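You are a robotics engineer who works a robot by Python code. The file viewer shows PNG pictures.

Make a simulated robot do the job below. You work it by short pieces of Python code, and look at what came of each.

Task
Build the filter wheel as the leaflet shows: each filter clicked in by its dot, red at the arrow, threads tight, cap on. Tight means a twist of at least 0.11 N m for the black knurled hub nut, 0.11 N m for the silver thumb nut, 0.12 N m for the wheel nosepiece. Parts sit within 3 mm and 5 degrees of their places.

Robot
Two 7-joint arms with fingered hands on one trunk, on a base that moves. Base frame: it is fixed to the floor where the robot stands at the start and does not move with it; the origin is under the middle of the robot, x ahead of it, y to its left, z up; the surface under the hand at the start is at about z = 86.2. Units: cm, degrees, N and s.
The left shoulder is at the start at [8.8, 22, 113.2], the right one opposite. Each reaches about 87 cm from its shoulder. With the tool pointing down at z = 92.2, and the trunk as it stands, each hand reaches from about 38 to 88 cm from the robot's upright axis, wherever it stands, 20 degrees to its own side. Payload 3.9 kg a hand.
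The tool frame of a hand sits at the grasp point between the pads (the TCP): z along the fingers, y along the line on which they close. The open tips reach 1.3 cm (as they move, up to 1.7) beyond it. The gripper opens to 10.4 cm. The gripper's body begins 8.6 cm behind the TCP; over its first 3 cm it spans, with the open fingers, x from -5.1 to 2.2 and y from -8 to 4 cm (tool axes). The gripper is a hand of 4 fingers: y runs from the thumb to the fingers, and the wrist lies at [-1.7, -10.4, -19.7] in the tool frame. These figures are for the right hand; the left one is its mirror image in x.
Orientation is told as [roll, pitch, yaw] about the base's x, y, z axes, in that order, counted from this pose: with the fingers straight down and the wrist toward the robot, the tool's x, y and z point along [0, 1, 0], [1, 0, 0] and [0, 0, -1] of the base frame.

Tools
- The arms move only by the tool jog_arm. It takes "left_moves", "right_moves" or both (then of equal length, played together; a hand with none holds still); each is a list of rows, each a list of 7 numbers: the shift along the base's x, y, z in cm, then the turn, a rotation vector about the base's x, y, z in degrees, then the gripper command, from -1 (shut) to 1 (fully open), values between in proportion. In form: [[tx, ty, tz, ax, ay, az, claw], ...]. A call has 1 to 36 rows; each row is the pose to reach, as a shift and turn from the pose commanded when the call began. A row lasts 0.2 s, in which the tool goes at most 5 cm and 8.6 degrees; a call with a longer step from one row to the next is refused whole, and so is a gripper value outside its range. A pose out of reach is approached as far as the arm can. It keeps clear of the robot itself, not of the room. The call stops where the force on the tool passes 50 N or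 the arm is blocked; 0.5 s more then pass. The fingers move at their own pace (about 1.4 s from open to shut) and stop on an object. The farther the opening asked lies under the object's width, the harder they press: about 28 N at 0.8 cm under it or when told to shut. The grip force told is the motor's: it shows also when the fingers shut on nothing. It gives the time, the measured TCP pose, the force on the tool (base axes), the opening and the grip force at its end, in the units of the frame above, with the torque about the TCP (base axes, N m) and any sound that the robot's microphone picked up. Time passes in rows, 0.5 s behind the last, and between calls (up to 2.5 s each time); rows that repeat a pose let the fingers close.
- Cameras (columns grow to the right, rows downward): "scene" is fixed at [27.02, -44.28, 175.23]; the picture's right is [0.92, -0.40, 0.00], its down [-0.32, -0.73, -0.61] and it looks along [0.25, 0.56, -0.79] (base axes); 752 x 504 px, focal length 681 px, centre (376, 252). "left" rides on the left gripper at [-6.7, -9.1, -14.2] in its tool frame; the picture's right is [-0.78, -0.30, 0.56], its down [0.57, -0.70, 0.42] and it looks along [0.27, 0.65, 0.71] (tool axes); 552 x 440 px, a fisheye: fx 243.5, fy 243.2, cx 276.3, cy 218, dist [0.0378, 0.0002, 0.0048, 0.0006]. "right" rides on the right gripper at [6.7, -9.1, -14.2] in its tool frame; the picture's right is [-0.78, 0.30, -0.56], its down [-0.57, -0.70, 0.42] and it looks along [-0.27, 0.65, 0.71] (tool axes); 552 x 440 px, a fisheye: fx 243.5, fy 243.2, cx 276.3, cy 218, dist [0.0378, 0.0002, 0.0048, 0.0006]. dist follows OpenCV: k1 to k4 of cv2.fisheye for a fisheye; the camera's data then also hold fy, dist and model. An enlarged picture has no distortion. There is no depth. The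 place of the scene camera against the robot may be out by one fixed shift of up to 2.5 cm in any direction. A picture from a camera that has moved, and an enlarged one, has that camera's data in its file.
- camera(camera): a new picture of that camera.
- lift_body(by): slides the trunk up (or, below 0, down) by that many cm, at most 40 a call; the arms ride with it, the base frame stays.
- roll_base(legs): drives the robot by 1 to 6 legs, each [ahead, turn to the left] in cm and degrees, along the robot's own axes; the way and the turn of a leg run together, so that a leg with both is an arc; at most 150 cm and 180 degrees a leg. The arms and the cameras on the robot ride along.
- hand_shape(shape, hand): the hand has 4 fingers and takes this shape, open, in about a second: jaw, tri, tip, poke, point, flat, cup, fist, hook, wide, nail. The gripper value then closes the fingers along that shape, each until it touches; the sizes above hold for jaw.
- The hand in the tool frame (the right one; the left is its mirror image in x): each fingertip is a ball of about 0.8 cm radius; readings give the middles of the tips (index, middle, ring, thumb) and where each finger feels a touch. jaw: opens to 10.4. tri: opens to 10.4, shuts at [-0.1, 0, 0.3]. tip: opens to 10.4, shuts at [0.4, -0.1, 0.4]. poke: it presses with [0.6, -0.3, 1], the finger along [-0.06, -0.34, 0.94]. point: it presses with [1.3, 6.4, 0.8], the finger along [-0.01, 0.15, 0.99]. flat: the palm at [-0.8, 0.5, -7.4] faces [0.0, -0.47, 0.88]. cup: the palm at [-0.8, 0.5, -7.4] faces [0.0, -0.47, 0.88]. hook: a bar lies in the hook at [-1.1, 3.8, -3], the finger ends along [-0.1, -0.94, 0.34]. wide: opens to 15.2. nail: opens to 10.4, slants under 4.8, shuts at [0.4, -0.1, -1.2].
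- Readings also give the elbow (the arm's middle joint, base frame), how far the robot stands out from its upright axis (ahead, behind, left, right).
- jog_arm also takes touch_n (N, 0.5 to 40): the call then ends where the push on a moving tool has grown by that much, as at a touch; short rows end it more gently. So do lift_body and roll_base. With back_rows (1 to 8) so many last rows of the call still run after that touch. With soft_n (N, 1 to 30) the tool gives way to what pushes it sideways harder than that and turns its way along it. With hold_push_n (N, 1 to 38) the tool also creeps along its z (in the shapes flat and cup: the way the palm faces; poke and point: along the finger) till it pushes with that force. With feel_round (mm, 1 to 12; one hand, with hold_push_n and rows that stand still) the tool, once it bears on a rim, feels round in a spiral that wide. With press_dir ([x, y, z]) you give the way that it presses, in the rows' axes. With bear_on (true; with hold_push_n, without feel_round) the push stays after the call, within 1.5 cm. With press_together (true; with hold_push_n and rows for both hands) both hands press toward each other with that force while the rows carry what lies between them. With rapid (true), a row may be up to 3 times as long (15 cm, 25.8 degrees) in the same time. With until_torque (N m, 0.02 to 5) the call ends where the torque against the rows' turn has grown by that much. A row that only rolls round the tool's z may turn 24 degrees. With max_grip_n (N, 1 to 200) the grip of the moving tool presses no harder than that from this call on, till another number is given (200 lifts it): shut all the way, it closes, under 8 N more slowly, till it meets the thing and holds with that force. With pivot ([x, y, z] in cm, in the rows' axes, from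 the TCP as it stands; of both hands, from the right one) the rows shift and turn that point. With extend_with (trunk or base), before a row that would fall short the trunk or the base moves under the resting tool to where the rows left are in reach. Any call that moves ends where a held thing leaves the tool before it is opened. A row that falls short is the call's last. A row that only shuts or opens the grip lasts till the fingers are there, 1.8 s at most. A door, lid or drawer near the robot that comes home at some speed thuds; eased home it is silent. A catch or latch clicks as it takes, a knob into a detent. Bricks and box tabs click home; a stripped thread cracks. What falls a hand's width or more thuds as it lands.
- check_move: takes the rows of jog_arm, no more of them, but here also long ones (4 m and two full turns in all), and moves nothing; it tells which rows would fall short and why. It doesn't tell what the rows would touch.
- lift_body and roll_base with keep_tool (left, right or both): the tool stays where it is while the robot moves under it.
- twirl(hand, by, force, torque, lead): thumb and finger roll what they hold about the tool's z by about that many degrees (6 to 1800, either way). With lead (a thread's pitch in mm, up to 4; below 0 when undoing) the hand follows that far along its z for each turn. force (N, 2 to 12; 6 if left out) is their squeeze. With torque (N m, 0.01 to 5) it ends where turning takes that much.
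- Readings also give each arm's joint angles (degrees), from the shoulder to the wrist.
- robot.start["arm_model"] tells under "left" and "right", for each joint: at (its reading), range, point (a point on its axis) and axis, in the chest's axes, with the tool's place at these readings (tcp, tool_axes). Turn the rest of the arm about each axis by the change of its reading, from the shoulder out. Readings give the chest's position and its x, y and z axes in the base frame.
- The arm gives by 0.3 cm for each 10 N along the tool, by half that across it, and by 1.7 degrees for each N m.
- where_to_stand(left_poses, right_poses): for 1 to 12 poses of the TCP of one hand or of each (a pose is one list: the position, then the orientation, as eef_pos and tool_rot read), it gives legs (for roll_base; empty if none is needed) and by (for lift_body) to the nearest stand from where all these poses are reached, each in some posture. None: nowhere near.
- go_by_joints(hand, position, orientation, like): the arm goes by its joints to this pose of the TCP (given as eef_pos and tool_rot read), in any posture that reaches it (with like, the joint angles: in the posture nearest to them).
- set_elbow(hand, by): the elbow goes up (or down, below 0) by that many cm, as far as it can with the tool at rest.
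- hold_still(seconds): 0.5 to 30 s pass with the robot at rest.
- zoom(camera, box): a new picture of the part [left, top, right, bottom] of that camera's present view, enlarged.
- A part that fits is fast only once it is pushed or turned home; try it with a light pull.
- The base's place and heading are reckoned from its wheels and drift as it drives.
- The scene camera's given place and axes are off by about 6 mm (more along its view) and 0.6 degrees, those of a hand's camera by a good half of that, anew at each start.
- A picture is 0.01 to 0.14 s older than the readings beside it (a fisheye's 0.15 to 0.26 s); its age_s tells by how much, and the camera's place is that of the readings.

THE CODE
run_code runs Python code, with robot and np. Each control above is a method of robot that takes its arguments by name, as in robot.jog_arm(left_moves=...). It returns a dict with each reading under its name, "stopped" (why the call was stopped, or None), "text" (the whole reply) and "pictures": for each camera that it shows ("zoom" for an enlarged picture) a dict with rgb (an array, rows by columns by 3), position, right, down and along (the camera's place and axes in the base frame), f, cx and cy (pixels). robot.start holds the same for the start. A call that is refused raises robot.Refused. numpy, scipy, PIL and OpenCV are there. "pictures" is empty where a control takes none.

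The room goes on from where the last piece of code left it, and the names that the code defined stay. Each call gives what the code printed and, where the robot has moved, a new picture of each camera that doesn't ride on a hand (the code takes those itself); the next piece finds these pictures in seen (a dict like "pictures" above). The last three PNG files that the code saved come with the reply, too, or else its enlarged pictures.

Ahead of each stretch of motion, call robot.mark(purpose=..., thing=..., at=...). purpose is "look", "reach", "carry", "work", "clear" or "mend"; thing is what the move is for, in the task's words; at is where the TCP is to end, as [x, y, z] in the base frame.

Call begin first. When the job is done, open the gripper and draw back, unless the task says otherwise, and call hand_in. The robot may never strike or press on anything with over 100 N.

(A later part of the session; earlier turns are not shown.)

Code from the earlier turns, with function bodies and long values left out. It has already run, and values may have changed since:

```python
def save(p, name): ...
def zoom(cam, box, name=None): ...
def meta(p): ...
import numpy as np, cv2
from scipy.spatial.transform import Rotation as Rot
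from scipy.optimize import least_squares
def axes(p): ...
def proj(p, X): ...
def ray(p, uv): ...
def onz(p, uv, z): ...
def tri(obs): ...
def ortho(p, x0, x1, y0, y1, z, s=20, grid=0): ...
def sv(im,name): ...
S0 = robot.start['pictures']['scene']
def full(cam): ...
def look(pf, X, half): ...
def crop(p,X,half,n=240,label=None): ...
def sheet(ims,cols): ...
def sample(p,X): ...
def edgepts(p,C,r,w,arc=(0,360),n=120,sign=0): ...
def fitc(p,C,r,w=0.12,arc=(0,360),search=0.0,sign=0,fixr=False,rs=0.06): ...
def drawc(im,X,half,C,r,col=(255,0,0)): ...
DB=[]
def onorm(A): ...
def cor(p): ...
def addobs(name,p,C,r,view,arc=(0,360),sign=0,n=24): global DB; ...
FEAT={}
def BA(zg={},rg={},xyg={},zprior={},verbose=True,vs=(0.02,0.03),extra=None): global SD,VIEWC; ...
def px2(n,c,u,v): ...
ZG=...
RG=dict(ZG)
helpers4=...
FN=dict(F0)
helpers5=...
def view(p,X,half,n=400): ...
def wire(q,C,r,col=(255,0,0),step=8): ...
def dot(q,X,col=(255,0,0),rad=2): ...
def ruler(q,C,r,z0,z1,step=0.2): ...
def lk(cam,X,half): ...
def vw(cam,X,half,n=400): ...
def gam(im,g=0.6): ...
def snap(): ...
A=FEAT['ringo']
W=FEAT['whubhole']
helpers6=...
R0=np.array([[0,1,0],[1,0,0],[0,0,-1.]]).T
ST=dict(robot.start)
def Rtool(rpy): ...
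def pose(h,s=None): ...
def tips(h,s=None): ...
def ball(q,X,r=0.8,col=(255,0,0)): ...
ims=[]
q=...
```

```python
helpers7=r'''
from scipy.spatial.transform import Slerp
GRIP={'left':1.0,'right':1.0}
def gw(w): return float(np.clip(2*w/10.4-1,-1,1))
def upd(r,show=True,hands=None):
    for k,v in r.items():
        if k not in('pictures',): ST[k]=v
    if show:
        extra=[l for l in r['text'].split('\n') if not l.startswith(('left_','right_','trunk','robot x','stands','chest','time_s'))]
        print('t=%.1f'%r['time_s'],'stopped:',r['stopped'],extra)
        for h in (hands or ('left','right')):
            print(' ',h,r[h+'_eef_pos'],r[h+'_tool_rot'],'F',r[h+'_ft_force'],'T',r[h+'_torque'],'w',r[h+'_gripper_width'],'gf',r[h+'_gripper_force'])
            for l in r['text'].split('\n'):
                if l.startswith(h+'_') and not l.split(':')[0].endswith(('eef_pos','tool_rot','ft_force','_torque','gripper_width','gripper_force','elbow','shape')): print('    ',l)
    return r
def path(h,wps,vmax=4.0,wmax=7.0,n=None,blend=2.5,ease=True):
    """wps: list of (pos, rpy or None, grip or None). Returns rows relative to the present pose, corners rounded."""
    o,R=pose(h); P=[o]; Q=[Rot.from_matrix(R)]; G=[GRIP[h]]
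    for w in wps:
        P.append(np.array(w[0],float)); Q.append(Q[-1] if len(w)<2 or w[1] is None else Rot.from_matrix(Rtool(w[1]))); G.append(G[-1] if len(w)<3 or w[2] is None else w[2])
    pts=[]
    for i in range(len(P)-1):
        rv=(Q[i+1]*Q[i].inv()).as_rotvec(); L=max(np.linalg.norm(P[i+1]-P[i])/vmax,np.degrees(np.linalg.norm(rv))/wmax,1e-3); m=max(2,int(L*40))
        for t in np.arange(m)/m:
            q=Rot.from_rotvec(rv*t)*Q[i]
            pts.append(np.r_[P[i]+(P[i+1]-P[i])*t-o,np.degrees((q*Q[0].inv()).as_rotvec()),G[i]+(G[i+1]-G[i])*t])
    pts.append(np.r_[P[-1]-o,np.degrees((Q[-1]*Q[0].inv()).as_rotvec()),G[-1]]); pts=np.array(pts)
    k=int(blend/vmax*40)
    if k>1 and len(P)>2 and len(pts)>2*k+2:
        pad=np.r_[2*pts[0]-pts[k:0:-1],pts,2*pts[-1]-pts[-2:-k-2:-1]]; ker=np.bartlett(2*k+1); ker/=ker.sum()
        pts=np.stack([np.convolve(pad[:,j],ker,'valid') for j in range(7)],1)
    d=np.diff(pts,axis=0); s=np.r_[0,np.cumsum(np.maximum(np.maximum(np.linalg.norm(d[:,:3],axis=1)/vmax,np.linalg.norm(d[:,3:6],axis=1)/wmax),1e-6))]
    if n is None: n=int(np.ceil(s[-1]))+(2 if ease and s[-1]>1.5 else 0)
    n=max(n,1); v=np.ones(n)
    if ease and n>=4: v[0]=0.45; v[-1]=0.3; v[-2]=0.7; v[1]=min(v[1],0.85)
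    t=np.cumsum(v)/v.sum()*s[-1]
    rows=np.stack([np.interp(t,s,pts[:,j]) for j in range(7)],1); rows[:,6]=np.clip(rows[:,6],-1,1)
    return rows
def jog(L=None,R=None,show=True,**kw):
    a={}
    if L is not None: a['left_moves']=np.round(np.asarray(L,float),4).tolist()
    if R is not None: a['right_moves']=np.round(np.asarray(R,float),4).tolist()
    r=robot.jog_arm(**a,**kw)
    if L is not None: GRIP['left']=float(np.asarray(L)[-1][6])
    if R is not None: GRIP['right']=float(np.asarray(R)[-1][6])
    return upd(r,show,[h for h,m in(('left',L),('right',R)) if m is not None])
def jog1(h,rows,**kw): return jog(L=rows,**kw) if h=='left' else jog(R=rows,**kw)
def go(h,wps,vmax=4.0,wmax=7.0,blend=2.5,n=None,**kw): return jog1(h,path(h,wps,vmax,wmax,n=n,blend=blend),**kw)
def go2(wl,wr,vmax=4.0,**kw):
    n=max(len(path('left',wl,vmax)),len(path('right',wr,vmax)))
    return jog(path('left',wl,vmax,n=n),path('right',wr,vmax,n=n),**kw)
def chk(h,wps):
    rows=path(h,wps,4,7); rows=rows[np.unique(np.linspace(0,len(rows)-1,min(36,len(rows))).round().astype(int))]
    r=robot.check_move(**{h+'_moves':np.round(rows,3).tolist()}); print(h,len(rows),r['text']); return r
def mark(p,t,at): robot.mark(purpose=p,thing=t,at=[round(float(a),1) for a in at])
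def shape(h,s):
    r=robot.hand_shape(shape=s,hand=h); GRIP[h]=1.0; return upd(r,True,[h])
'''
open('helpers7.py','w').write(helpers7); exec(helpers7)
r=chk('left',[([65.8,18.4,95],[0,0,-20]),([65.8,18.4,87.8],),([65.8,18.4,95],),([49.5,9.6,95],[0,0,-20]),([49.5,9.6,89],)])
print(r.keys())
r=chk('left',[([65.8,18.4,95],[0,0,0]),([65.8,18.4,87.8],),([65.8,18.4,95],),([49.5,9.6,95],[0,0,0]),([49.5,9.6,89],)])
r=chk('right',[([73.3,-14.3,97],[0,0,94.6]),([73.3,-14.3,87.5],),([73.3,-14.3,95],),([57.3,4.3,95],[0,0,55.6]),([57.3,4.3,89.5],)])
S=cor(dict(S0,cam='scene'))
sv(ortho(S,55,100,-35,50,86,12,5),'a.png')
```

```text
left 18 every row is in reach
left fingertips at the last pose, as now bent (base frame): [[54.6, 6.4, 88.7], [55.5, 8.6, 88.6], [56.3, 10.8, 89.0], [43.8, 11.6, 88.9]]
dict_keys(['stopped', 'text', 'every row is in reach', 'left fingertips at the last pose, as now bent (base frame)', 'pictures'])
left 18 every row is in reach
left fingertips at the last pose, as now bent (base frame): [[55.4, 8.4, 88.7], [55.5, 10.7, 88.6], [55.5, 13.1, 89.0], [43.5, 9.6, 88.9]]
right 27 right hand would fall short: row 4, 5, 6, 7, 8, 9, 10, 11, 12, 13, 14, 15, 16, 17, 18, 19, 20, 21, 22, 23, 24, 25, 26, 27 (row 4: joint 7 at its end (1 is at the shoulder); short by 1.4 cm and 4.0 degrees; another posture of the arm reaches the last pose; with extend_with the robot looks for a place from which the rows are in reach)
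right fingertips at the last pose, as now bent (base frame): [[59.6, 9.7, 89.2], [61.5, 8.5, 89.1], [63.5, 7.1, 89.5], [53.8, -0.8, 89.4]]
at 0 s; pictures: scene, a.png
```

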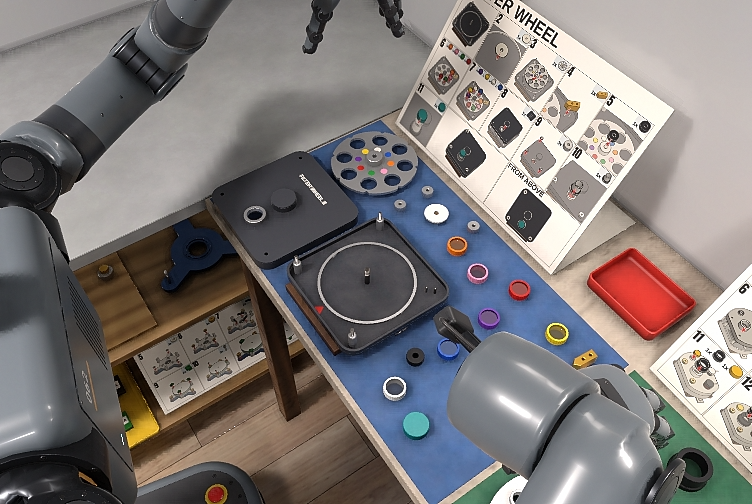

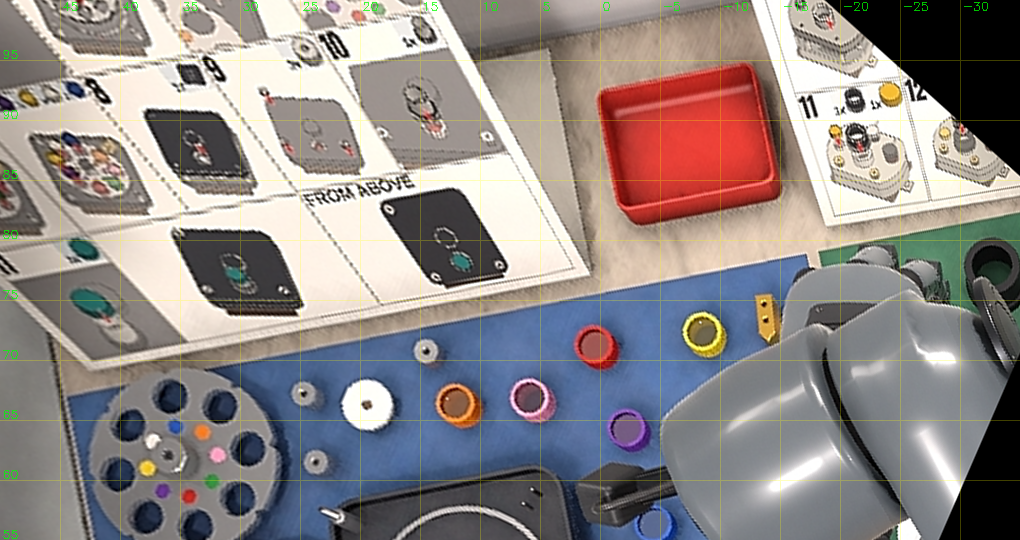

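```python
helpers8=r'''
AM=robot.start['arm_model']
def fk(h,q,chest=None):
    m=AM[h]; chest=np.array(ST['chest position'] if chest is None else chest)
    R=np.eye(3); t=np.zeros(3); pts=[]
    for i in range(7):
        p=np.array(m['point'][i]); a=np.array(m['axis'][i]); a=a/np.linalg.norm(a)
        pts.append(R@p+t+chest)
        Ri=Rot.from_rotvec(a*np.radians(q[i]-m['at'][i])).as_matrix()
        t=t+R@(p-Ri@p); R=R@Ri
    return R@np.array(m['tcp'])+t+chest, R@onorm(np.array(m['tool_axes']).T), np.array(pts)
def ik(h,pos,rpy,q0,chest=None,wq=0.01):
    rg=np.array(AM[h]['range']); Rt=Rtool(rpy); mid=rg.mean(1); hw=(rg[:,1]-rg[:,0])/2
    def f(q):
        p,R,_=fk(h,q,chest)
        return np.r_[(p-pos)*5,np.degrees(Rot.from_matrix(R@Rt.T).as_rotvec())*3,wq*(q-q0),0.5*((q-mid)/hw)**3]
    s=least_squares(f,np.clip(q0,rg[:,0]+.1,rg[:,1]-.1),bounds=(rg[:,0],rg[:,1]))
    return s.x,float(np.linalg.norm(s.fun[:6]))
'''
open('helpers8.py','w').write(helpers8); exec(helpers8)
qA=np.array([54.3,93,-21.7,101.6,-91.2,84.1,-154.]); qB=np.array([50,50,-10,100,70,-85,20.])
for name,q0 in (('now',qA),('flip',qB)):
    print(name)
    for pos,yaw in [((73.3,-14.3,97),94.6),((73.3,-14.3,87.5),94.6),((57.3,4.3,89.5),55.6),((51,-4.3,87.5),30),((49.5,9.6,91),30),((49.5,9.6,91),0),((49.5,9.6,91),90),((44,8.6,90),10),((54,6.5,90),-35),((50,4,90),100),((50,4,90),-80),((65.9,11.1,87.5),-35),((71.7,-9,87.5),60)]:
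        q,e=ik('right',np.array(pos),[0,0,yaw],q0); print(pos,yaw,q.round(0),round(e,2),'elbow',fk('right',q)[2][3].round(0))
print('left')
qL=np.array(ST['left_joint angles'])
for pos,yaw in [((65.8,18.4,87.8),0),((65.8,18.4,87.8),-30),((49.5,9.6,90),0),((49.5,9.6,90),-30),((49.5,9.6,90),-60),((49.5,9.6,90),-90),((61,33.4,89),-30),((43,30,89),-30),((43,30,89),0),((40.5,16,93),-30),((43.5,1,93),-30),((43.5,1,93),-60),((56,19,93),-30)]:
    q,e=ik('left',np.array(pos),[0,0,yaw],qL); print(pos,yaw,q.round(0),round(e,2),'elbow',fk('left',q)[2][3].round(0))
```

```text
now
(73.3, -14.3, 97) 94.6 [  99.   20. -142.    8. -164.  -90.  -90.] 14.28 elbow [ 38. -20. 116.]
(73.3, -14.3, 87.5) 94.6 [  91.   17. -142.    8. -164.  -83.  -95.] 15.56 elbow [ 38. -20. 112.]
(57.3, 4.3, 89.5) 55.6 [  87.   48.  -87.   90.  -90.   40. -172.] 12.44 elbow [ 35. -34. 117.]
(51, -4.3, 87.5) 30 [  53.   58.  -51.  113. -122.   65. -146.] 0.0 elbow [ 28. -42. 106.]
(49.5, 9.6, 91) 30 [  70.   36.  -59.  103. -127.   75. -132.] 0.0 elbow [ 36. -31. 108.]
(49.5, 9.6, 91) 0 [  77.   29.  -64.  100. -134.   93. -100.] 0.01 elbow [ 37. -26. 110.]
(49.5, 9.6, 91) 90 [ 108.   43. -106.  107.  -90.   22. -172.] 57.62 elbow [ 35. -29. 125.]
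(44, 8.6, 90) 10 [  72.   33.  -63.  113. -135.   92. -103.] 0.01 elbow [ 37. -29. 108.]
(54, 6.5, 90) -35 [  83.   23.  -69.   84. -131.  105.  -75.] 0.01 elbow [ 38. -23. 112.]
(50, 4, 90) 100 [ 130.   29. -133.   91. -163.  -39.  -91.] 0.01 elbow [ 32. -20. 133.]
(50, 4, 90) -80 [  93.   18.  -81.   71. -103.  115.  -33.] 0.01 elbow [ 38. -19. 116.]
(65.9, 11.1, 87.5) -35 [  89.    2.  -67.   37. -136.   87.  -93.] 0.02 elbow [ 36. -12. 112.]
(71.7, -9, 87.5) 60 [  96.   52. -108.   83.  -90.   22. -172.] 71.0 elbow [ 34. -35. 120.]
flip
(73.3, -14.3, 97) 94.6 [ 87.  24. -35.  21.  91. -94. -80.] 10.43 elbow [ 38. -23. 115.]
(73.3, -14.3, 87.5) 94.6 [ 79.  21. -37.  21.  91. -87. -84.] 11.73 elbow [ 38. -23. 111.]
(57.3, 4.3, 89.5) 55.6 [ 50.  30. -45. 104.  54. -74.  10.] 0.0 elbow [ 32. -31.  98.]
(51, -4.3, 87.5) 30 [ 32.  41. -43. 127.  34. -81.  38.] 0.01 elbow [ 25. -38.  95.]
(49.5, 9.6, 91) 30 [ 51.  24. -56. 117.  31. -89.  52.] 0.0 elbow [ 32. -28.  97.]
(49.5, 9.6, 91) 0 [  56.   18.  -62.  112.   23. -106.   82.] 0.01 elbow [ 33. -24.  98.]
(49.5, 9.6, 91) 90 [ 54.  26. -45. 106.  73. -79. -16.] 0.0 elbow [ 33. -29.  99.]
(44, 8.6, 90) 10 [  50.   21.  -64.  124.   20. -105.   77.] 0.01 elbow [ 32. -27.  96.]
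(54, 6.5, 90) -35 [  69.   18.  -68.   99.   38. -115.  116.] 0.01 elbow [ 36. -23. 104.]
(50, 4, 90) 100 [ 50.  31. -39. 105.  82. -84. -32.] 0.0 elbow [ 32. -32.  98.]
(50, 4, 90) -80 [  26.  -23.  -30.   81.  -46. -115.  101.] 51.35 elbow [20. -9. 90.]
(65.9, 11.1, 87.5) -35 [ 75.  -3. -62.  52.  28. -96.  98.] 0.01 elbow [ 35. -12. 105.]
(71.7, -9, 87.5) 60 [ 59.  28. -32.  65.  70. -72. -30.] 0.01 elbow [ 35. -29. 102.]
left
(65.8, 18.4, 87.8) 0 [ 40.  45. -38. 102.  34. -78.  48.] 0.0 elbow [27. 39. 98.]
(65.8, 18.4, 87.8) -30 [ 39.  46. -30.  98.  54. -70.  10.] 0.0 elbow [27. 40. 99.]
(49.5, 9.6, 90) 0 [ 35.  48. -46. 135.  27. -96.  70.] 0.01 elbow [25. 41. 97.]
(49.5, 9.6, 90) -30 [ 28.  52. -35. 135.  42. -80.  36.] 0.01 elbow [22. 43. 97.]
(49.5, 9.6, 90) -60 [ 28.  50. -27. 129.  66. -77.  -0.] 0.0 elbow [22. 42. 97.]
(49.5, 9.6, 90) -90 [ 33.  44. -23. 117.  84. -88. -33.] 0.0 elbow [25. 40. 97.]
(61, 33.4, 89) -30 [ 23.  55.  -8. 103.  65. -74.  -7.] 0.0 elbow [19. 45. 98.]
(43, 30, 89) -30 [-11.  43.  14. 141.  58. -86.  -2.] 0.01 elbow [ 5. 42. 91.]
(43, 30, 89) 0 [  -4.   12.    5.  144.   14. -103.    7.] 0.05 elbow [ 8. 29. 84.]
(40.5, 16, 93) -30 [   4.  -23.  -12.  144.  -10. -115.  -29.] 9.16 elbow [12. 10. 86.]
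(43.5, 1, 93) -30 [ 40.  44. -49. 141.  36. -92.  53.] 0.01 elbow [27. 38. 98.]
(43.5, 1, 93) -60 [ 37.  45. -38. 138.  57. -81.  18.] 0.0 elbow [26. 39. 97.]
(56, 19, 93) -30 [ 27.  55. -20. 123.  57. -79.  19.] 0.0 elbow [21. 44. 99.]
at 0 s; pictures: none, as the robot has not moved
```

```python
for pos,rpy in [((73.3,-14.3,87.5),[-20,0,94.6]),((73.3,-14.3,87.5),[-25,0,94.6]),((70,-14.5,99),[-22,0,94.6]),((66,-15,102),[-22,0,90]),((57.3,4.3,89.5),[-22,0,55.6]),((57.3,4.3,95),[-22,0,55.6])]:
    q,e=ik('right',np.array(pos),rpy,qB); print(pos,rpy,q.round(0),round(e,2),'elbow',fk('right',q)[2][3].round(0))
qT,e=ik('right',np.array((66,-15,102)),[-22,0,90],qB)
for t in np.linspace(0,1,11):
    p,R,pts=fk('right',qA+(qT-qA)*t); print(round(t,1),p.round(0),R[:,2].round(2),'wrist',pts[5].round(0),'elbow',pts[3].round(0))
```

```text
(73.3, -14.3, 87.5) [-20, 0, 94.6] [ 58.  30. -26.  60.  79. -77. -79.] 0.01 elbow [ 34. -31. 103.]
(73.3, -14.3, 87.5) [-25, 0, 94.6] [ 54.  32. -26.  67.  78. -73. -79.] 0.01 elbow [ 33. -32. 101.]
(70, -14.5, 99) [-22, 0, 94.6] [ 59.  39. -23.  78.  82. -84. -66.] 0.01 elbow [ 34. -34. 105.]
(66, -15, 102) [-22, 0, 90] [ 54.  45. -21.  93.  83. -84. -54.] 0.0 elbow [ 32. -38. 104.]
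(57.3, 4.3, 89.5) [-22, 0, 55.6] [ 51.  31. -56. 111.  30. -75.  15.] 0.0 elbow [ 32. -31.  98.]
(57.3, 4.3, 95) [-22, 0, 55.6] [ 57.  32. -53. 113.  37. -80.  15.] 0.0 elbow [ 34. -31. 101.]
0.0 [ 53. -30. 114.] [-0. -0. -1.] wrist [ 42. -32. 133.] elbow [ 17. -49. 119.]
0.1 [ 54. -19. 119.] [ 0.04  0.51 -0.86] wrist [ 43. -31. 134.] elbow [ 19. -49. 117.]
0.2 [ 53. -12. 128.] [-0.02  0.89 -0.45] wrist [ 43. -31. 135.] elbow [ 21. -48. 116.]
0.3 [ 54. -12. 139.] [-0.06  0.99  0.11] wrist [ 45. -32. 135.] elbow [ 22. -48. 114.]
0.4 [ 57. -16. 146.] [0.01 0.77 0.63] wrist [ 47. -32. 135.] elbow [ 24. -47. 113.]
0.5 [ 63. -24. 148.] [0.23 0.35 0.91] wrist [ 49. -33. 134.] elbow [ 26. -46. 111.]
0.6 [ 70. -30. 143.] [ 0.56 -0.08  0.83] wrist [ 51. -33. 132.] elbow [ 27. -44. 110.]
0.7 [ 76. -32. 133.] [ 0.84 -0.33  0.43] wrist [ 54. -32. 130.] elbow [ 28. -43. 108.]
0.8 [ 78. -29. 120.] [ 0.93 -0.35 -0.12] wrist [ 57. -31. 127.] elbow [ 30. -41. 107.]
0.9 [ 74. -22. 109.] [ 0.76 -0.18 -0.62] wrist [ 59. -29. 124.] elbow [ 31. -40. 106.]
1.0 [ 66. -15. 102.] [ 0.37 -0.   -0.93] wrist [ 60. -25. 121.] elbow [ 32. -38. 104.]
at 0 s; pictures: none, as the robot has not moved
```

```python
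tgt=[68,-15,101]; rpy=[-22,0,92]
qT,e=ik('right',np.array(tgt),rpy,qB); print(qT.round(0),e)
mark('reach','brass detent block',tgt)
try:
    r=upd(robot.go_by_joints(hand='right',position=tgt,orientation=rpy,like=qT.round(1).tolist()))
    print(r['text'])
except robot.Refused as ex: print('refused',ex)
```

```text
[ 57.  42. -22.  86.  82. -85. -60.] 0.005649604946461161
t=5.0 stopped: None []
  left [54.63, 26.33, 119.46] [0.0, 0.1, 0.0] F [-1.0, -0.5, -0.5] T [0.0, 0.03, 0.0] w 10.4 gf 0.1
     left_fingertips: [[-1.21, 5.97, 0.29], [1.08, 5.9, 0.39], [3.45, 5.98, -0.04], [-0.09, -5.99, 0.12]]
     left_joint angles: [60.3, 59.6, -8.5, 113.4, 66.1, -115.2, 42.8]
  right [68.11, -15.04, 100.91] [-22.1, -0.2, 92.2] F [0.4, 1.1, 0.7] T [0.0, -0.01, 0.0] w 10.37 gf 0.1
     right_fingertips: [[1.28, 5.87, 0.34], [-1.08, 5.95, 0.42], [-3.49, 6.04, 0.04], [-0.05, -6.01, 0.1]]
     right_joint angles: [56.7, 41.7, -21.4, 85.7, 82.4, -84.8, -59.8]
time_s: 5.0
left_eef_pos: [54.63, 26.33, 119.46]
left_tool_rot: [0.0, 0.1, 0.0]
left_ft_force: [-1.0, -0.5, -0.5]
left_torque: [0.0, 0.03, 0.0]
left_gripper_width: 10.4
left_gripper_force: 0.1
left_shape: jaw
left_fingertips: [[-1.21, 5.97, 0.29], [1.08, 5.9, 0.39], [3.45, 5.98, -0.04], [-0.09, -5.99, 0.12]]
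left_joint angles: [60.3, 59.6, -8.5, 113.4, 66.1, -115.2, 42.8]
left_elbow: [29.26, 42.93, 110.91]
right_eef_pos: [68.11, -15.04, 100.91]
right_tool_rot: [-22.1, -0.2, 92.2]
right_ft_force: [0.4, 1.1, 0.7]
right_torque: [0.0, -0.01, 0.0]
right_gripper_width: 10.37
right_gripper_force: 0.1
right_shape: jaw
right_fingertips: [[1.28, 5.87, 0.34], [-1.08, 5.95, 0.42], [-3.49, 6.04, 0.04], [-0.05, -6.01, 0.1]]
right_joint angles: [56.7, 41.7, -21.4, 85.7, 82.4, -84.8, -59.8]
right_elbow: [32.55, -36.16, 104.52]
trunk travel left (down, up): [-57.5, 36.5]
robot x, y, heading: [-0.19, -0.14, 0.1]
stands out: [72.1, 23.5, 50.8, 44.2]
chest position: [-0.01, 0.01, 112.24]
chest axes: [[1.0, 0.0, -0.0002], [0.0, 1.0, 0.0], [0.0002, 0.0, 1.0]]
at 5 s; pictures: scene
```

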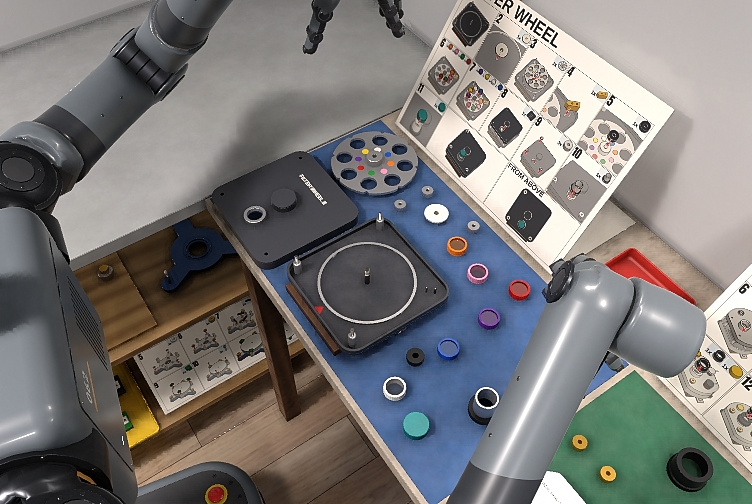

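```python
mark('reach','washer',[65.8,18.4,94])
shape('left','tri')
go('left',[([64.5,19,103],[0,0,-15],gw(6.5)),([65.8,18.4,94],[0,0,-20],gw(6))])
snap()
sv(sheet([FN['left']['rgb'],FN['right']['rgb']],2),'a.png')
```

```text
t=6.0 stopped: None []
  left [54.63, 26.33, 119.45] [0.0, 0.1, 0.1] F [0.2, 0.8, -1.0] T [-0.02, -0.03, 0.01] w 10.41 gf 0.1
     left_fingertips: [[-1.21, 5.97, 0.29], [1.08, 5.9, 0.39], [3.01, -0.71, -5.14], [-0.09, -5.99, 0.12]]
     left_joint angles: [60.2, 59.6, -8.5, 113.4, 66.1, -115.2, 42.8]
t=8.4 stopped: None ["left joints allow a turn about the tool's z of: [100.0, -150.0]"]
  left [65.83, 18.47, 93.92] [0.0, 0.1, -20.1] F [-0.3, 0.0, -0.3] T [-0.01, 0.01, -0.02] w 6.02 gf 0.1
     left_fingertips: [[-0.99, 3.76, 0.36], [1.12, 3.79, 0.41], [3.03, -0.71, -5.39], [0.01, -3.92, 0.2]]
     left_joint angles: [46.6, 51.9, -34.0, 102.5, 54.7, -74.6, 26.2]
at 8 s; pictures: scene, a.png
```

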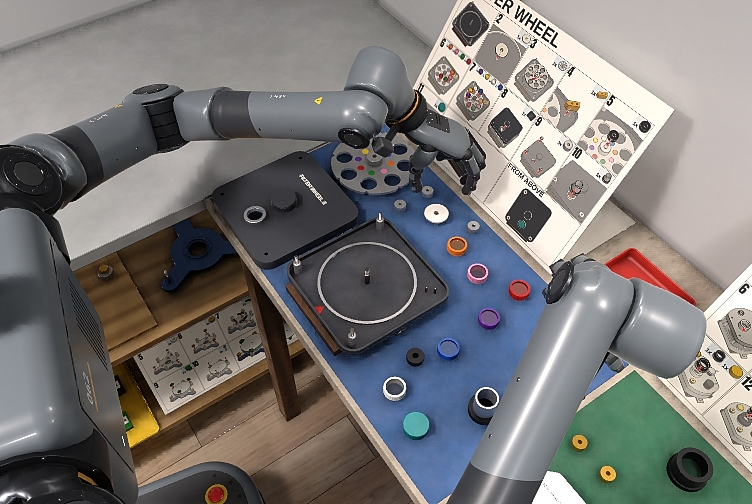

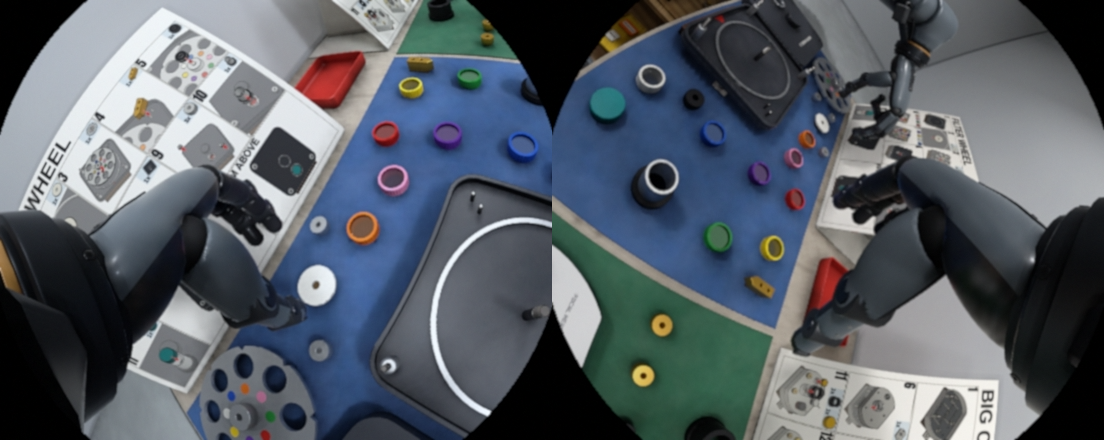

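```python
helpers9=r'''
SIGN={'washer':-1,'nose':-1,'ringo':-1,'ch1':1,'ch2':1,'ch3':1,'whubhole':1}
def reobs(cam,viewid,names,search=0.4,show=True):
    ims=[]
    for n in names:
        f=FEAT[n]; X=f[:3]; h=max(f[3]+search+0.5,1.2)
        p=lk(cam,X,h)
        if p is None: continue
        uv=proj(p,X+np.array([[1,0,0],[-1,0,0],[0,1,0],[0,-1,0]])*f[3])
        if uv.min()<0 or uv[:,0].max()>p['rgb'].shape[1] or uv[:,1].max()>p['rgb'].shape[0]: continue
        sg=SIGN.get(n,0); C,r,e=fitc(p,X,f[3],search=search,sign=sg,rs=0.04)
        ok=e<0.012 and abs(r-f[3])<0.05
        if ok: addobs(n,p,C,r,viewid,sign=sg)
        print(cam,n,(C-X)[:2].round(2),round(r-f[3],3),round(e,4),'' if ok else 'REJ')
        ims.append(drawc(crop(p,X,h,150,n+' '+cam[0]+('' if ok else ' X')),X,h,C,r))
    return ims
'''
open('helpers9.py','w').write(helpers9); exec(helpers9)
ims=reobs('left',1,['washer','nutB','nutC','orange','pink','red','purple','yellow','green','blue','dorange','dpink','dgreen','dred','dblue'])
ims+=reobs('right',1,['washer','orange','pink','red','purple','yellow','green','blue','white','hubnut','cap','nose'])
ims+=reobs('scene',1,['nose','blue','nutA','nutB'])
sv(sheet(ims,8),'a.png')
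```

```text
left washer [-0.17  0.07] 0.011 0.002 
left nutB [-0.19  0.1 ] 0.006 0.0035 
left nutC [-0.15  0.03] 0.005 0.0018 
left orange [-0.18  0.02] 0.012 0.0019 
left pink [-0.19 -0.03] 0.012 0.0016 
left red [-0.16 -0.08] 0.011 0.0027 
left purple [-0.22 -0.09] 0.011 0.0025 
left yellow [-0.16 -0.17] 0.014 0.003 
left green [-0.22 -0.19] 0.008 0.0032 
left blue [-0.29 -0.09] 0.012 0.0019 
left dorange [-0.17  0.15] 0.005 0.0021 
left dpink [-0.17  0.16] 0.001 0.0023 
left dgreen [-0.19  0.16] 0.005 0.002 
left dred [-0.2   0.17] 0.004 0.0017 
left dblue [-0.16  0.16] 0.005 0.0021 
right washer [-0.27  0.22] -0.011 0.0056 
right orange [-0.22  0.41] 0.046 0.0173 REJ
right pink [-0.22  0.41] 0.041 0.0165 REJ
right red [-0.25  0.41] 0.053 0.0174 REJ
right purple [-0.39 -0.22] -0.021 0.0051 
right yellow [-0.28  0.43] 0.045 0.0166 REJ
right green [-0.39  0.18] -0.007 0.0052 
right blue [-0.1  -0.18] -0.036 0.0093 
right white [ 0.23 -0.07] -0.011 0.0044 
right hubnut [ 0.15 -0.16] 0.019 0.0162 REJ
right cap [-0.19  0.44] -0.039 0.0117 
right nose [-0.13  0.41] 0.094 0.0218 REJ
scene nose [0.01 0.01] -0.004 0.0018 
scene blue [ 0.01 -0.01] -0.002 0.0019 
scene nutA [ 0.   -0.01] -0.001 0.007 
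scene nutB [ 0.   -0.01] 0.004 0.0071
at 8 s; pictures: a.png
```

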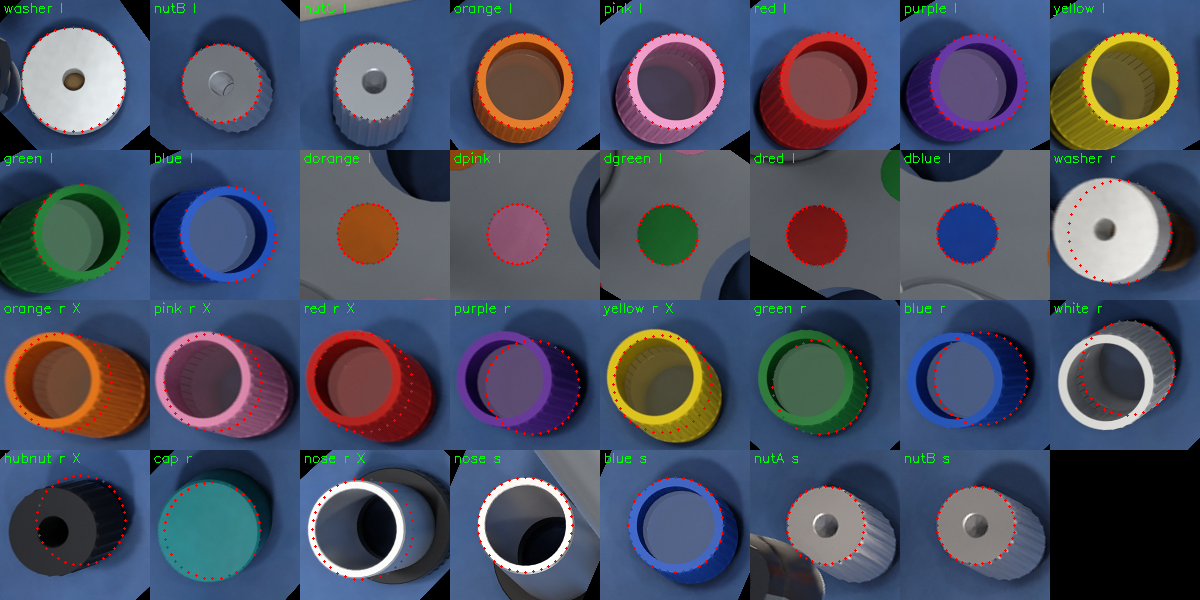

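```python
DB[:]=[o for o in DB if not(o['cam']=='right' and o['view']==1)]
helpers9=helpers9.replace("show=True):","show=True,off=(0,0,0)):").replace("X=f[:3];","X=f[:3]+np.array(off);")
open('helpers9.py','w').write(helpers9); exec(helpers9)
ims=reobs('right',1,['washer','orange','pink','red','purple','yellow','green','blue','white','hubnut','cap','nose'],off=(-0.25,0.8,0),search=0.3)
sv(sheet(ims,6),'a.png')
DB[:]=[o for o in DB if not(o['cam']=='left' and o['name']=='ringo')]
ZP={'ringo':(88.3,0.3)}
old={n:FEAT[n].copy() for n in FEAT}
BA(ZG,RG,zprior=ZP); print(VIEWC)
for n in FEAT: print(n,FEAT[n].round(2),SD[n].round(2))
```

```text
right washer [ 0.09 -0.04] 0.017 0.0101 
right orange [ 0.1  -0.06] 0.01 0.0057 
right pink [ 0.13 -0.07] 0.009 0.0043 
right red [ 0.16 -0.09] 0.006 0.0038 
right purple [ 0.14 -0.11] 0.008 0.0031 
right yellow [ 0.2  -0.12] 0.009 0.0021 
right green [ 0.18 -0.16] 0.008 0.0023 
right blue [ 0.09 -0.13] 0.007 0.002 
right white [ 0.03 -0.16] 0.009 0.0018 
right hubnut [ 0.07 -0.14] 0.004 0.0024 
right cap [ 0.02 -0.19] 0.024 0.0064 
right nose [ 0.12 -0.16] 0.01 0.0015 
scene [-0.28   1.984  2.005 -0.175  0.2   -0.027] sd [0.102 0.109 0.217 0.025 0.078 0.103]
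left [-0.046  0.05  -0.084 -0.027  0.573  0.359] sd [0.099 0.122 0.193 0.076 0.061 0.094]
right [-0.953  0.265  0.658 -0.549 -0.097 -0.017] sd [0.147 0.052 0.179 0.093 0.04  0.086]
rms 0.0066516495722951504 bad []
{('left', 0): array([-0.00731711,  0.03453369, -0.02125567,  0.0236335 ,  0.03820572,  0.03320309]), ('left', 1): array([ 0.00711418, -0.03431309,  0.02116252, -0.02383444, -0.03399629, -0.03056804]), ('right', 0): array([-0.01397453, -0.00480625,  0.00240975,  0.04887799, -0.02566045, -0.03762273]), ('right', 1): array([ 0.00973874,  0.00598484, -0.00167882, -0.05291064,  0.02495076,  0.03749489])}
blue [55.82 -4.77 86.94  1.54] [0.05 0.05 0.23 0.  ]
cap [ 46.59 -13.21  86.76   1.7 ] [0.05 0.05 0.23 0.  ]
ch1 [49.37 39.02 87.46  0.31] [0.12 0.07 0.23 0.  ]
ch2 [34.41 36.23 87.46  0.31] [0.11 0.08 0.23 0.  ]
ch3 [37.2  21.27 87.46  0.31] [0.08 0.07 0.23 0.  ]
dblue [63.95 33.95 87.06  0.59] [0.11 0.08 0.23 0.  ]
dgreen [59.45 31.02 87.06  0.59] [0.1  0.07 0.23 0.  ]
dorange [63.49 31.77 87.06  0.59] [0.1  0.08 0.23 0.  ]
dpink [61.63 30.56 87.06  0.59] [0.1  0.07 0.23 0.  ]
dpurple [58.7  35.06 87.06  0.59] [0.11 0.07 0.23 0.  ]
dred [58.24 32.88 87.06  0.59] [0.1  0.07 0.23 0.  ]
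dyellow [60.56 36.27 87.06  0.59] [0.11 0.08 0.23 0.  ]
green [ 64.7  -13.24  86.94   1.54] [0.05 0.06 0.23 0.  ]
hubnut [50.91 -4.02 86.94  1.26] [0.05 0.05 0.23 0.  ]
nose [ 56.08 -14.74  89.54   1.54] [0.05 0.05 0.23 0.  ]
nutA [66.62 23.62 86.95  0.96] [0.09 0.07 0.23 0.  ]
nutB [61.03 22.67 86.95  0.96] [0.09 0.07 0.23 0.  ]
nutC [70.   13.62 86.95  0.96] [0.07 0.07 0.23 0.  ]
orange [65.76 11.27 86.94  1.54] [0.07 0.07 0.23 0.  ]
pink [66.16  5.23 86.94  1.54] [0.06 0.06 0.23 0.  ]
purple [63.65 -2.63 86.94  1.54] [0.05 0.06 0.23 0.  ]
red [70.45 -0.05 86.94  1.54] [0.06 0.07 0.23 0.  ]
ringo [49.39  9.66 88.3   7.48] [0.1  0.22 0.3  0.03]
washer [65.7  18.5  86.88  2.  ] [0.08 0.07 0.23 0.  ]
white [46.2  -7.27 86.94  1.54] [0.05 0.05 0.23 0.  ]
whubhole [61.09 33.4  88.34  0.42] [0.11 0.08 0.23 0.  ]
yellow [71.46 -8.9  86.94  1.54] [0.05 0.07 0.23 0.  ]
at 8 s; pictures: a.png
```

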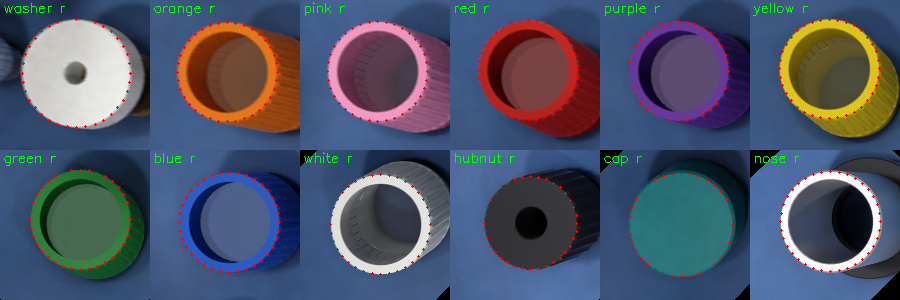

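```python
snap()
def tipviews(lst,half=2.0,n=300):
    ims=[]; qs=[]
    for h,c,k in lst:
        T=tips(h); q=vw(c,T[k],half,n); qs.append(q)
        if q is None: ims.append(np.zeros((n,n,3),np.uint8)); continue
        q2=dict(q); q2['rgb']=gam(q['rgb'])
        for t in T: ball(q2,t)
        cv2.putText(q2['rgb'],f'{h} tip{k} from {c}',(3,12),0,0.45,(0,255,0),1)
        ims.append(q2['rgb'])
    return ims,qs
ims,qs=tipviews([('left','scene',3),('left','scene',0),('left','left',3),('left','left',0),('left','right',3),('left','right',0),('right','right',3),('right','right',0),('right','left',3),('right','left',0)])
sv(sheet(ims,4),'a.png')
```

```text
at 8 s; pictures: a.png
```

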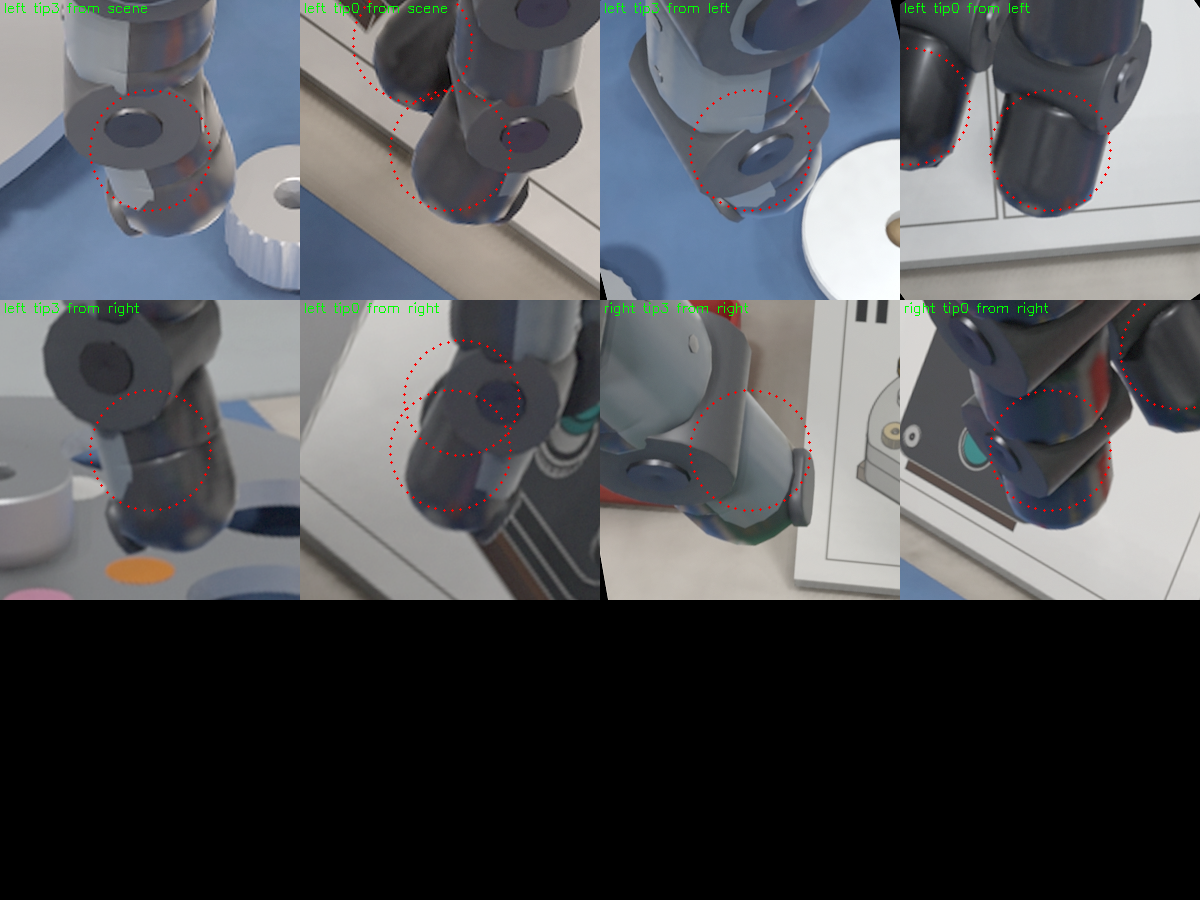

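```python
PTS=[]
def addpt(cam,viewid,q,uv,X,sig=0.1):
    p=FN[cam]; d=ray(q,np.array(uv,float)); PTS.append(dict(cam=cam,view=viewid,A=p['_A0'],o=p['_o0'],ray=axes(p)@d,X=np.array(X),sig=sig))
lst=[('left','scene',3),('left','scene',0),('left','left',3),('left','left',0),('left','right',3),('left','right',0),('right','right',3),('right','right',0)]
uvs=[(170,171),(168,164),(160,155),(149,157),(173,185),(160,172),(148,181),(156,169)]
for (h,c,k),q,uv in zip(lst,qs,uvs): addpt(c,1,q,uv,tips(h)[k])
helpers4=helpers4.replace("""        for c in CORR:
            ii=[idx[c,i] for i in range(6)]
""","""        for o in PTS:
            ii=[idx[o['cam'],i] for i in range(6)]; k=x[ii].copy()
            A2=Rot.from_rotvec(np.radians(k[3:])).as_matrix().T@o['A']; pos=o['o']+k[:3]@o['A']
            out.append((np.cross(o['X']-pos,o['ray']@A2)/o['sig'],ii))
        for c in CORR:
            ii=[idx[c,i] for i in range(6)]
""")
helpers4=helpers4.replace("DB=[]   # observations\nCORR={c:np.zeros(6) for c in ['scene','left','right']}\n","").replace("FEAT={}\n","")
open('helpers4.py','w').write(helpers4); exec(helpers4)
for vs in [(0.02,0.03),(0.15,0.15),(0.06,0.06)]:
    BA(ZG,RG,zprior=ZP,vs=vs); print({k:v.round(2) for k,v in VIEWC.items()})
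    for n in ['washer','orange','hubnut','yellow','whubhole']: print(n,FEAT[n].round(2),SD[n].round(2))
```

```text
scene [-0.183  1.844  1.566 -0.169  0.071 -0.194] sd [0.073 0.054 0.08  0.025 0.047 0.056]
left [-0.149 -0.078 -0.539 -0.152  0.491  0.213] sd [0.04  0.041 0.061 0.047 0.041 0.053]
right [-0.649  0.194  0.344 -0.397 -0.149 -0.152] sd [0.039 0.029 0.051 0.054 0.029 0.049]
rms 0.006717567751611587 bad []
{('left', 0): array([-0.01,  0.05, -0.03,  0.02,  0.04,  0.04]), ('left', 1): array([ 0.01, -0.05,  0.03, -0.02, -0.04, -0.03]), ('right', 0): array([-0.02, -0.  , -0.  ,  0.04, -0.05, -0.05]), ('right', 1): array([ 0.01,  0.  ,  0.  , -0.04,  0.04,  0.05])}
washer [65.5  18.47 87.31  2.  ] [0.04 0.04 0.07 0.  ]
orange [65.59 11.24 87.37  1.54] [0.04 0.04 0.06 0.  ]
hubnut [50.79 -4.1  87.37  1.26] [0.03 0.03 0.07 0.  ]
yellow [71.35 -8.9  87.37  1.54] [0.03 0.03 0.06 0.  ]
whubhole [60.83 33.36 88.78  0.42] [0.06 0.05 0.07 0.  ]
scene [-0.158  1.825  1.468 -0.178  0.024 -0.292] sd [0.167 0.078 0.269 0.026 0.082 0.103]
left [-0.114 -0.059 -0.608 -0.159  0.401  0.115] sd [0.069 0.079 0.148 0.118 0.114 0.131]
right [-0.59   0.22   0.303 -0.33  -0.193 -0.209] sd [0.066 0.074 0.119 0.112 0.093 0.112]
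rms 0.006475219449154815 bad []
{('left', 0): array([-0.04,  0.11, -0.08,  0.02,  0.07,  0.03]), ('left', 1): array([-0.01, -0.06,  0.02, -0.08, -0.01, -0.02]), ('right', 0): array([-0.03, -0.03, -0.  ,  0.03, -0.03, -0.07]), ('right', 1): array([-0.  , -0.03,  0.01, -0.04,  0.07,  0.04])}
washer [65.44 18.5  87.35  2.  ] [0.09 0.12 0.17 0.01]
orange [65.53 11.27 87.41  1.54] [0.09 0.1  0.17 0.01]
hubnut [50.76 -4.11 87.41  1.26] [0.08 0.08 0.17 0.01]
yellow [71.34 -8.88 87.41  1.54] [0.12 0.08 0.17 0.01]
whubhole [60.73 33.39 88.81  0.42] [0.09 0.16 0.16 0.  ]
scene [-0.171  1.824  1.494 -0.179  0.042 -0.263] sd [0.107 0.063 0.143 0.026 0.058 0.071]
left [-0.132 -0.057 -0.61  -0.166  0.44   0.145] sd [0.056 0.059 0.089 0.066 0.061 0.075]
right [-0.609  0.2    0.308 -0.354 -0.167 -0.2  ] sd [0.049 0.049 0.079 0.071 0.048 0.068]
rms 0.006490151203071852 bad []
{('left', 0): array([-0.02,  0.09, -0.05,  0.04,  0.04,  0.03]), ('left', 1): array([ 0.01, -0.08,  0.04, -0.05, -0.03, -0.02]), ('right', 0): array([-0.02, -0.01, -0.  ,  0.04, -0.04, -0.05]), ('right', 1): array([ 0.01, -0.01,  0.01, -0.04,  0.05,  0.05])}
washer [65.46 18.48 87.35  2.  ] [0.06 0.07 0.1  0.  ]
orange [65.55 11.25 87.41  1.54] [0.06 0.06 0.1  0.  ]
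hubnut [50.77 -4.11 87.41  1.26] [0.05 0.05 0.1  0.  ]
yellow [71.35 -8.89 87.41  1.54] [0.07 0.05 0.1  0.  ]
whubhole [60.76 33.37 88.8   0.42] [0.07 0.09 0.1  0.  ]
at 8 s; pictures: none, as the robot has not moved
```

```python
BA(ZG,RG,zprior=ZP,vs=(0.06,0.06),verbose=False)
W=FEAT['washer']; yaw=-20
R=Rtool([0,0,yaw]); tcp=np.r_[W[:2],W[2]-0.15]-R@np.array([0.06,0.04,0.33]); print(tcp)
mark('reach','washer',tcp)
go('left',[(tcp,[0,0,yaw],gw(5.2))],vmax=2.5)
snap()
ims=[]
for c in ('scene','left','right'):
    q=vw(c,W[:3],4.5,400); q['rgb']=gam(q['rgb'])
    for t in tips('left'): ball(q,t)
    ims.append(q['rgb'])
sv(sheet(ims,3),'a.png'); print(tips('left').round(2))
```

```text
[65.39885254 18.43815318 87.52611115]
t=9.8 stopped: None ["left joints allow a turn about the tool's z of: [100.0, -150.0]"]
  left [65.4, 18.3, 87.64] [0.0, 0.1, -20.0] F [0.7, 0.0, -0.1] T [0.02, 0.0, -0.02] w 5.12 gf 0.0
     left_fingertips: [[-1.02, 3.32, 0.4], [1.11, 3.38, 0.3], [3.03, -0.71, -5.39], [0.08, -3.36, 0.31]]
     left_joint angles: [40.8, 50.8, -37.4, 102.1, 49.3, -67.8, 26.9]
[[68.17 16.21 87.23]
 [68.96 18.19 87.33]
 [65.78 21.39 93.03]
 [62.27 19.52 87.34]]
at 10 s; pictures: scene, a.png
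```

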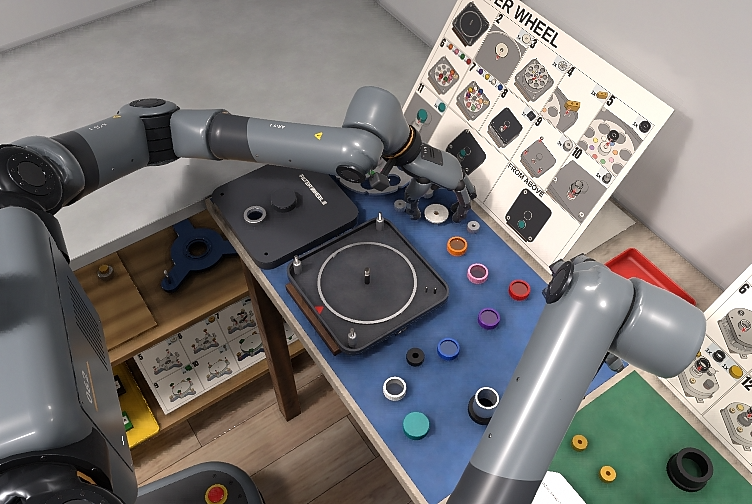

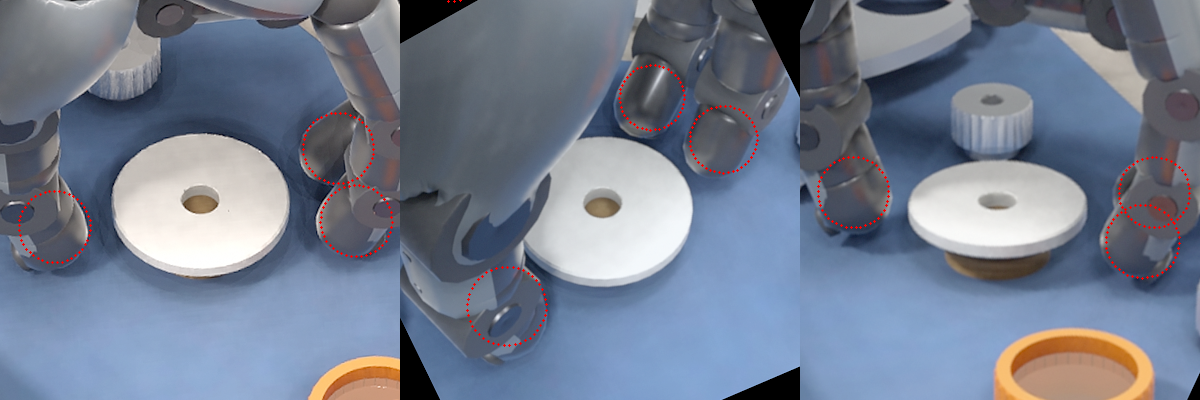

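```python
mark('reach','washer',tcp)
jog(L=[[0,0.08,-0.08,0,0,0,gw(5.1)],[0,0.08,-0.08,0,0,0,-1]],max_grip_n=8)
snap()
ims=[]
for c in ('scene','left','right'):
    q=vw(c,W[:3],4.5,400); q['rgb']=gam(q['rgb'])
    for t in tips('left'): ball(q,t)
    wire(q,W[:3],W[3],(0,255,0),3)
    ims.append(q['rgb'])
sv(sheet(ims,3),'a.png'); print(tips('left').round(2))
```

```text
t=11.3 stopped: None ["left joints allow a turn about the tool's z of: [100.0, -150.0]"]
  left [65.34, 18.44, 87.53] [0.0, 0.1, -20.0] F [-0.5, -0.1, 0.4] T [0.0, -0.01, 0.0] w 3.59 gf 3.6
     left_fingertips: [[-0.94, 2.49, 0.41], [1.1, 2.27, 0.44], [3.03, -0.71, -5.39], [-0.03, -2.87, 0.27]]
     left_touch: [-, [0.88, 1.78, 0.43], -, [-0.01, -2.12, 0.29]]
     left_joint angles: [40.8, 50.8, -37.3, 101.9, 49.4, -67.7, 26.7]
[[67.36 16.71 87.12]
 [67.85 18.7  87.09]
 [65.72 21.53 92.92]
 [62.63 19.39 87.27]]
at 11 s; pictures: scene, a.png
```

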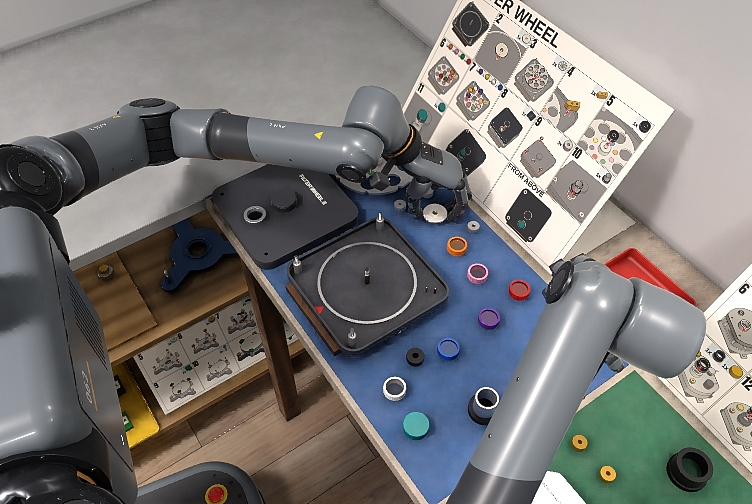

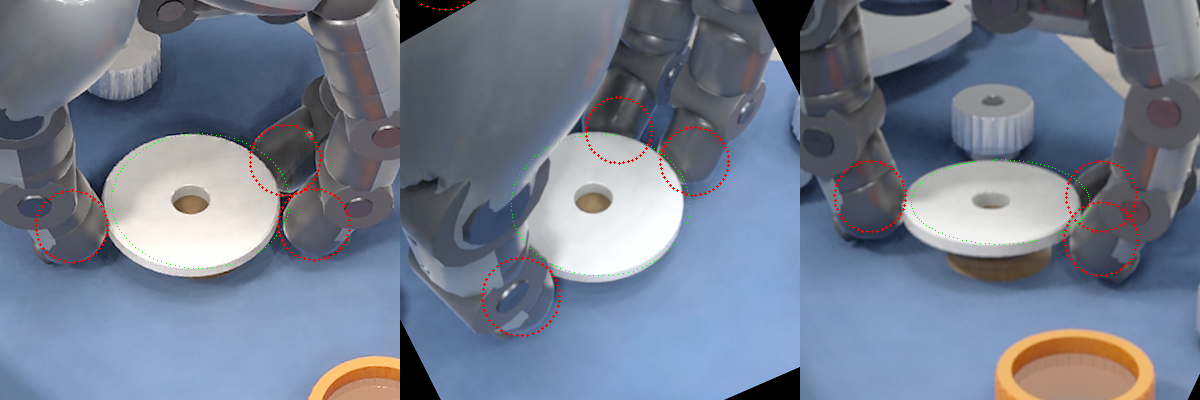

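```python
ims=[];Q={}
for n,X,h in [('axle',[49.3,9.7,91.8],1.2),('pins',[57.4,4.0,89.0],1.6)]:
    for c in ('scene','left','right'):
        q=vw(c,X,h,400); Q[n,c]=q
        ims.append(gam(q['rgb']) if q else np.zeros((400,400,3),np.uint8))
sv(sheet(ims,3),'a.png')
```

```text
at 11 s; pictures: a.png
```

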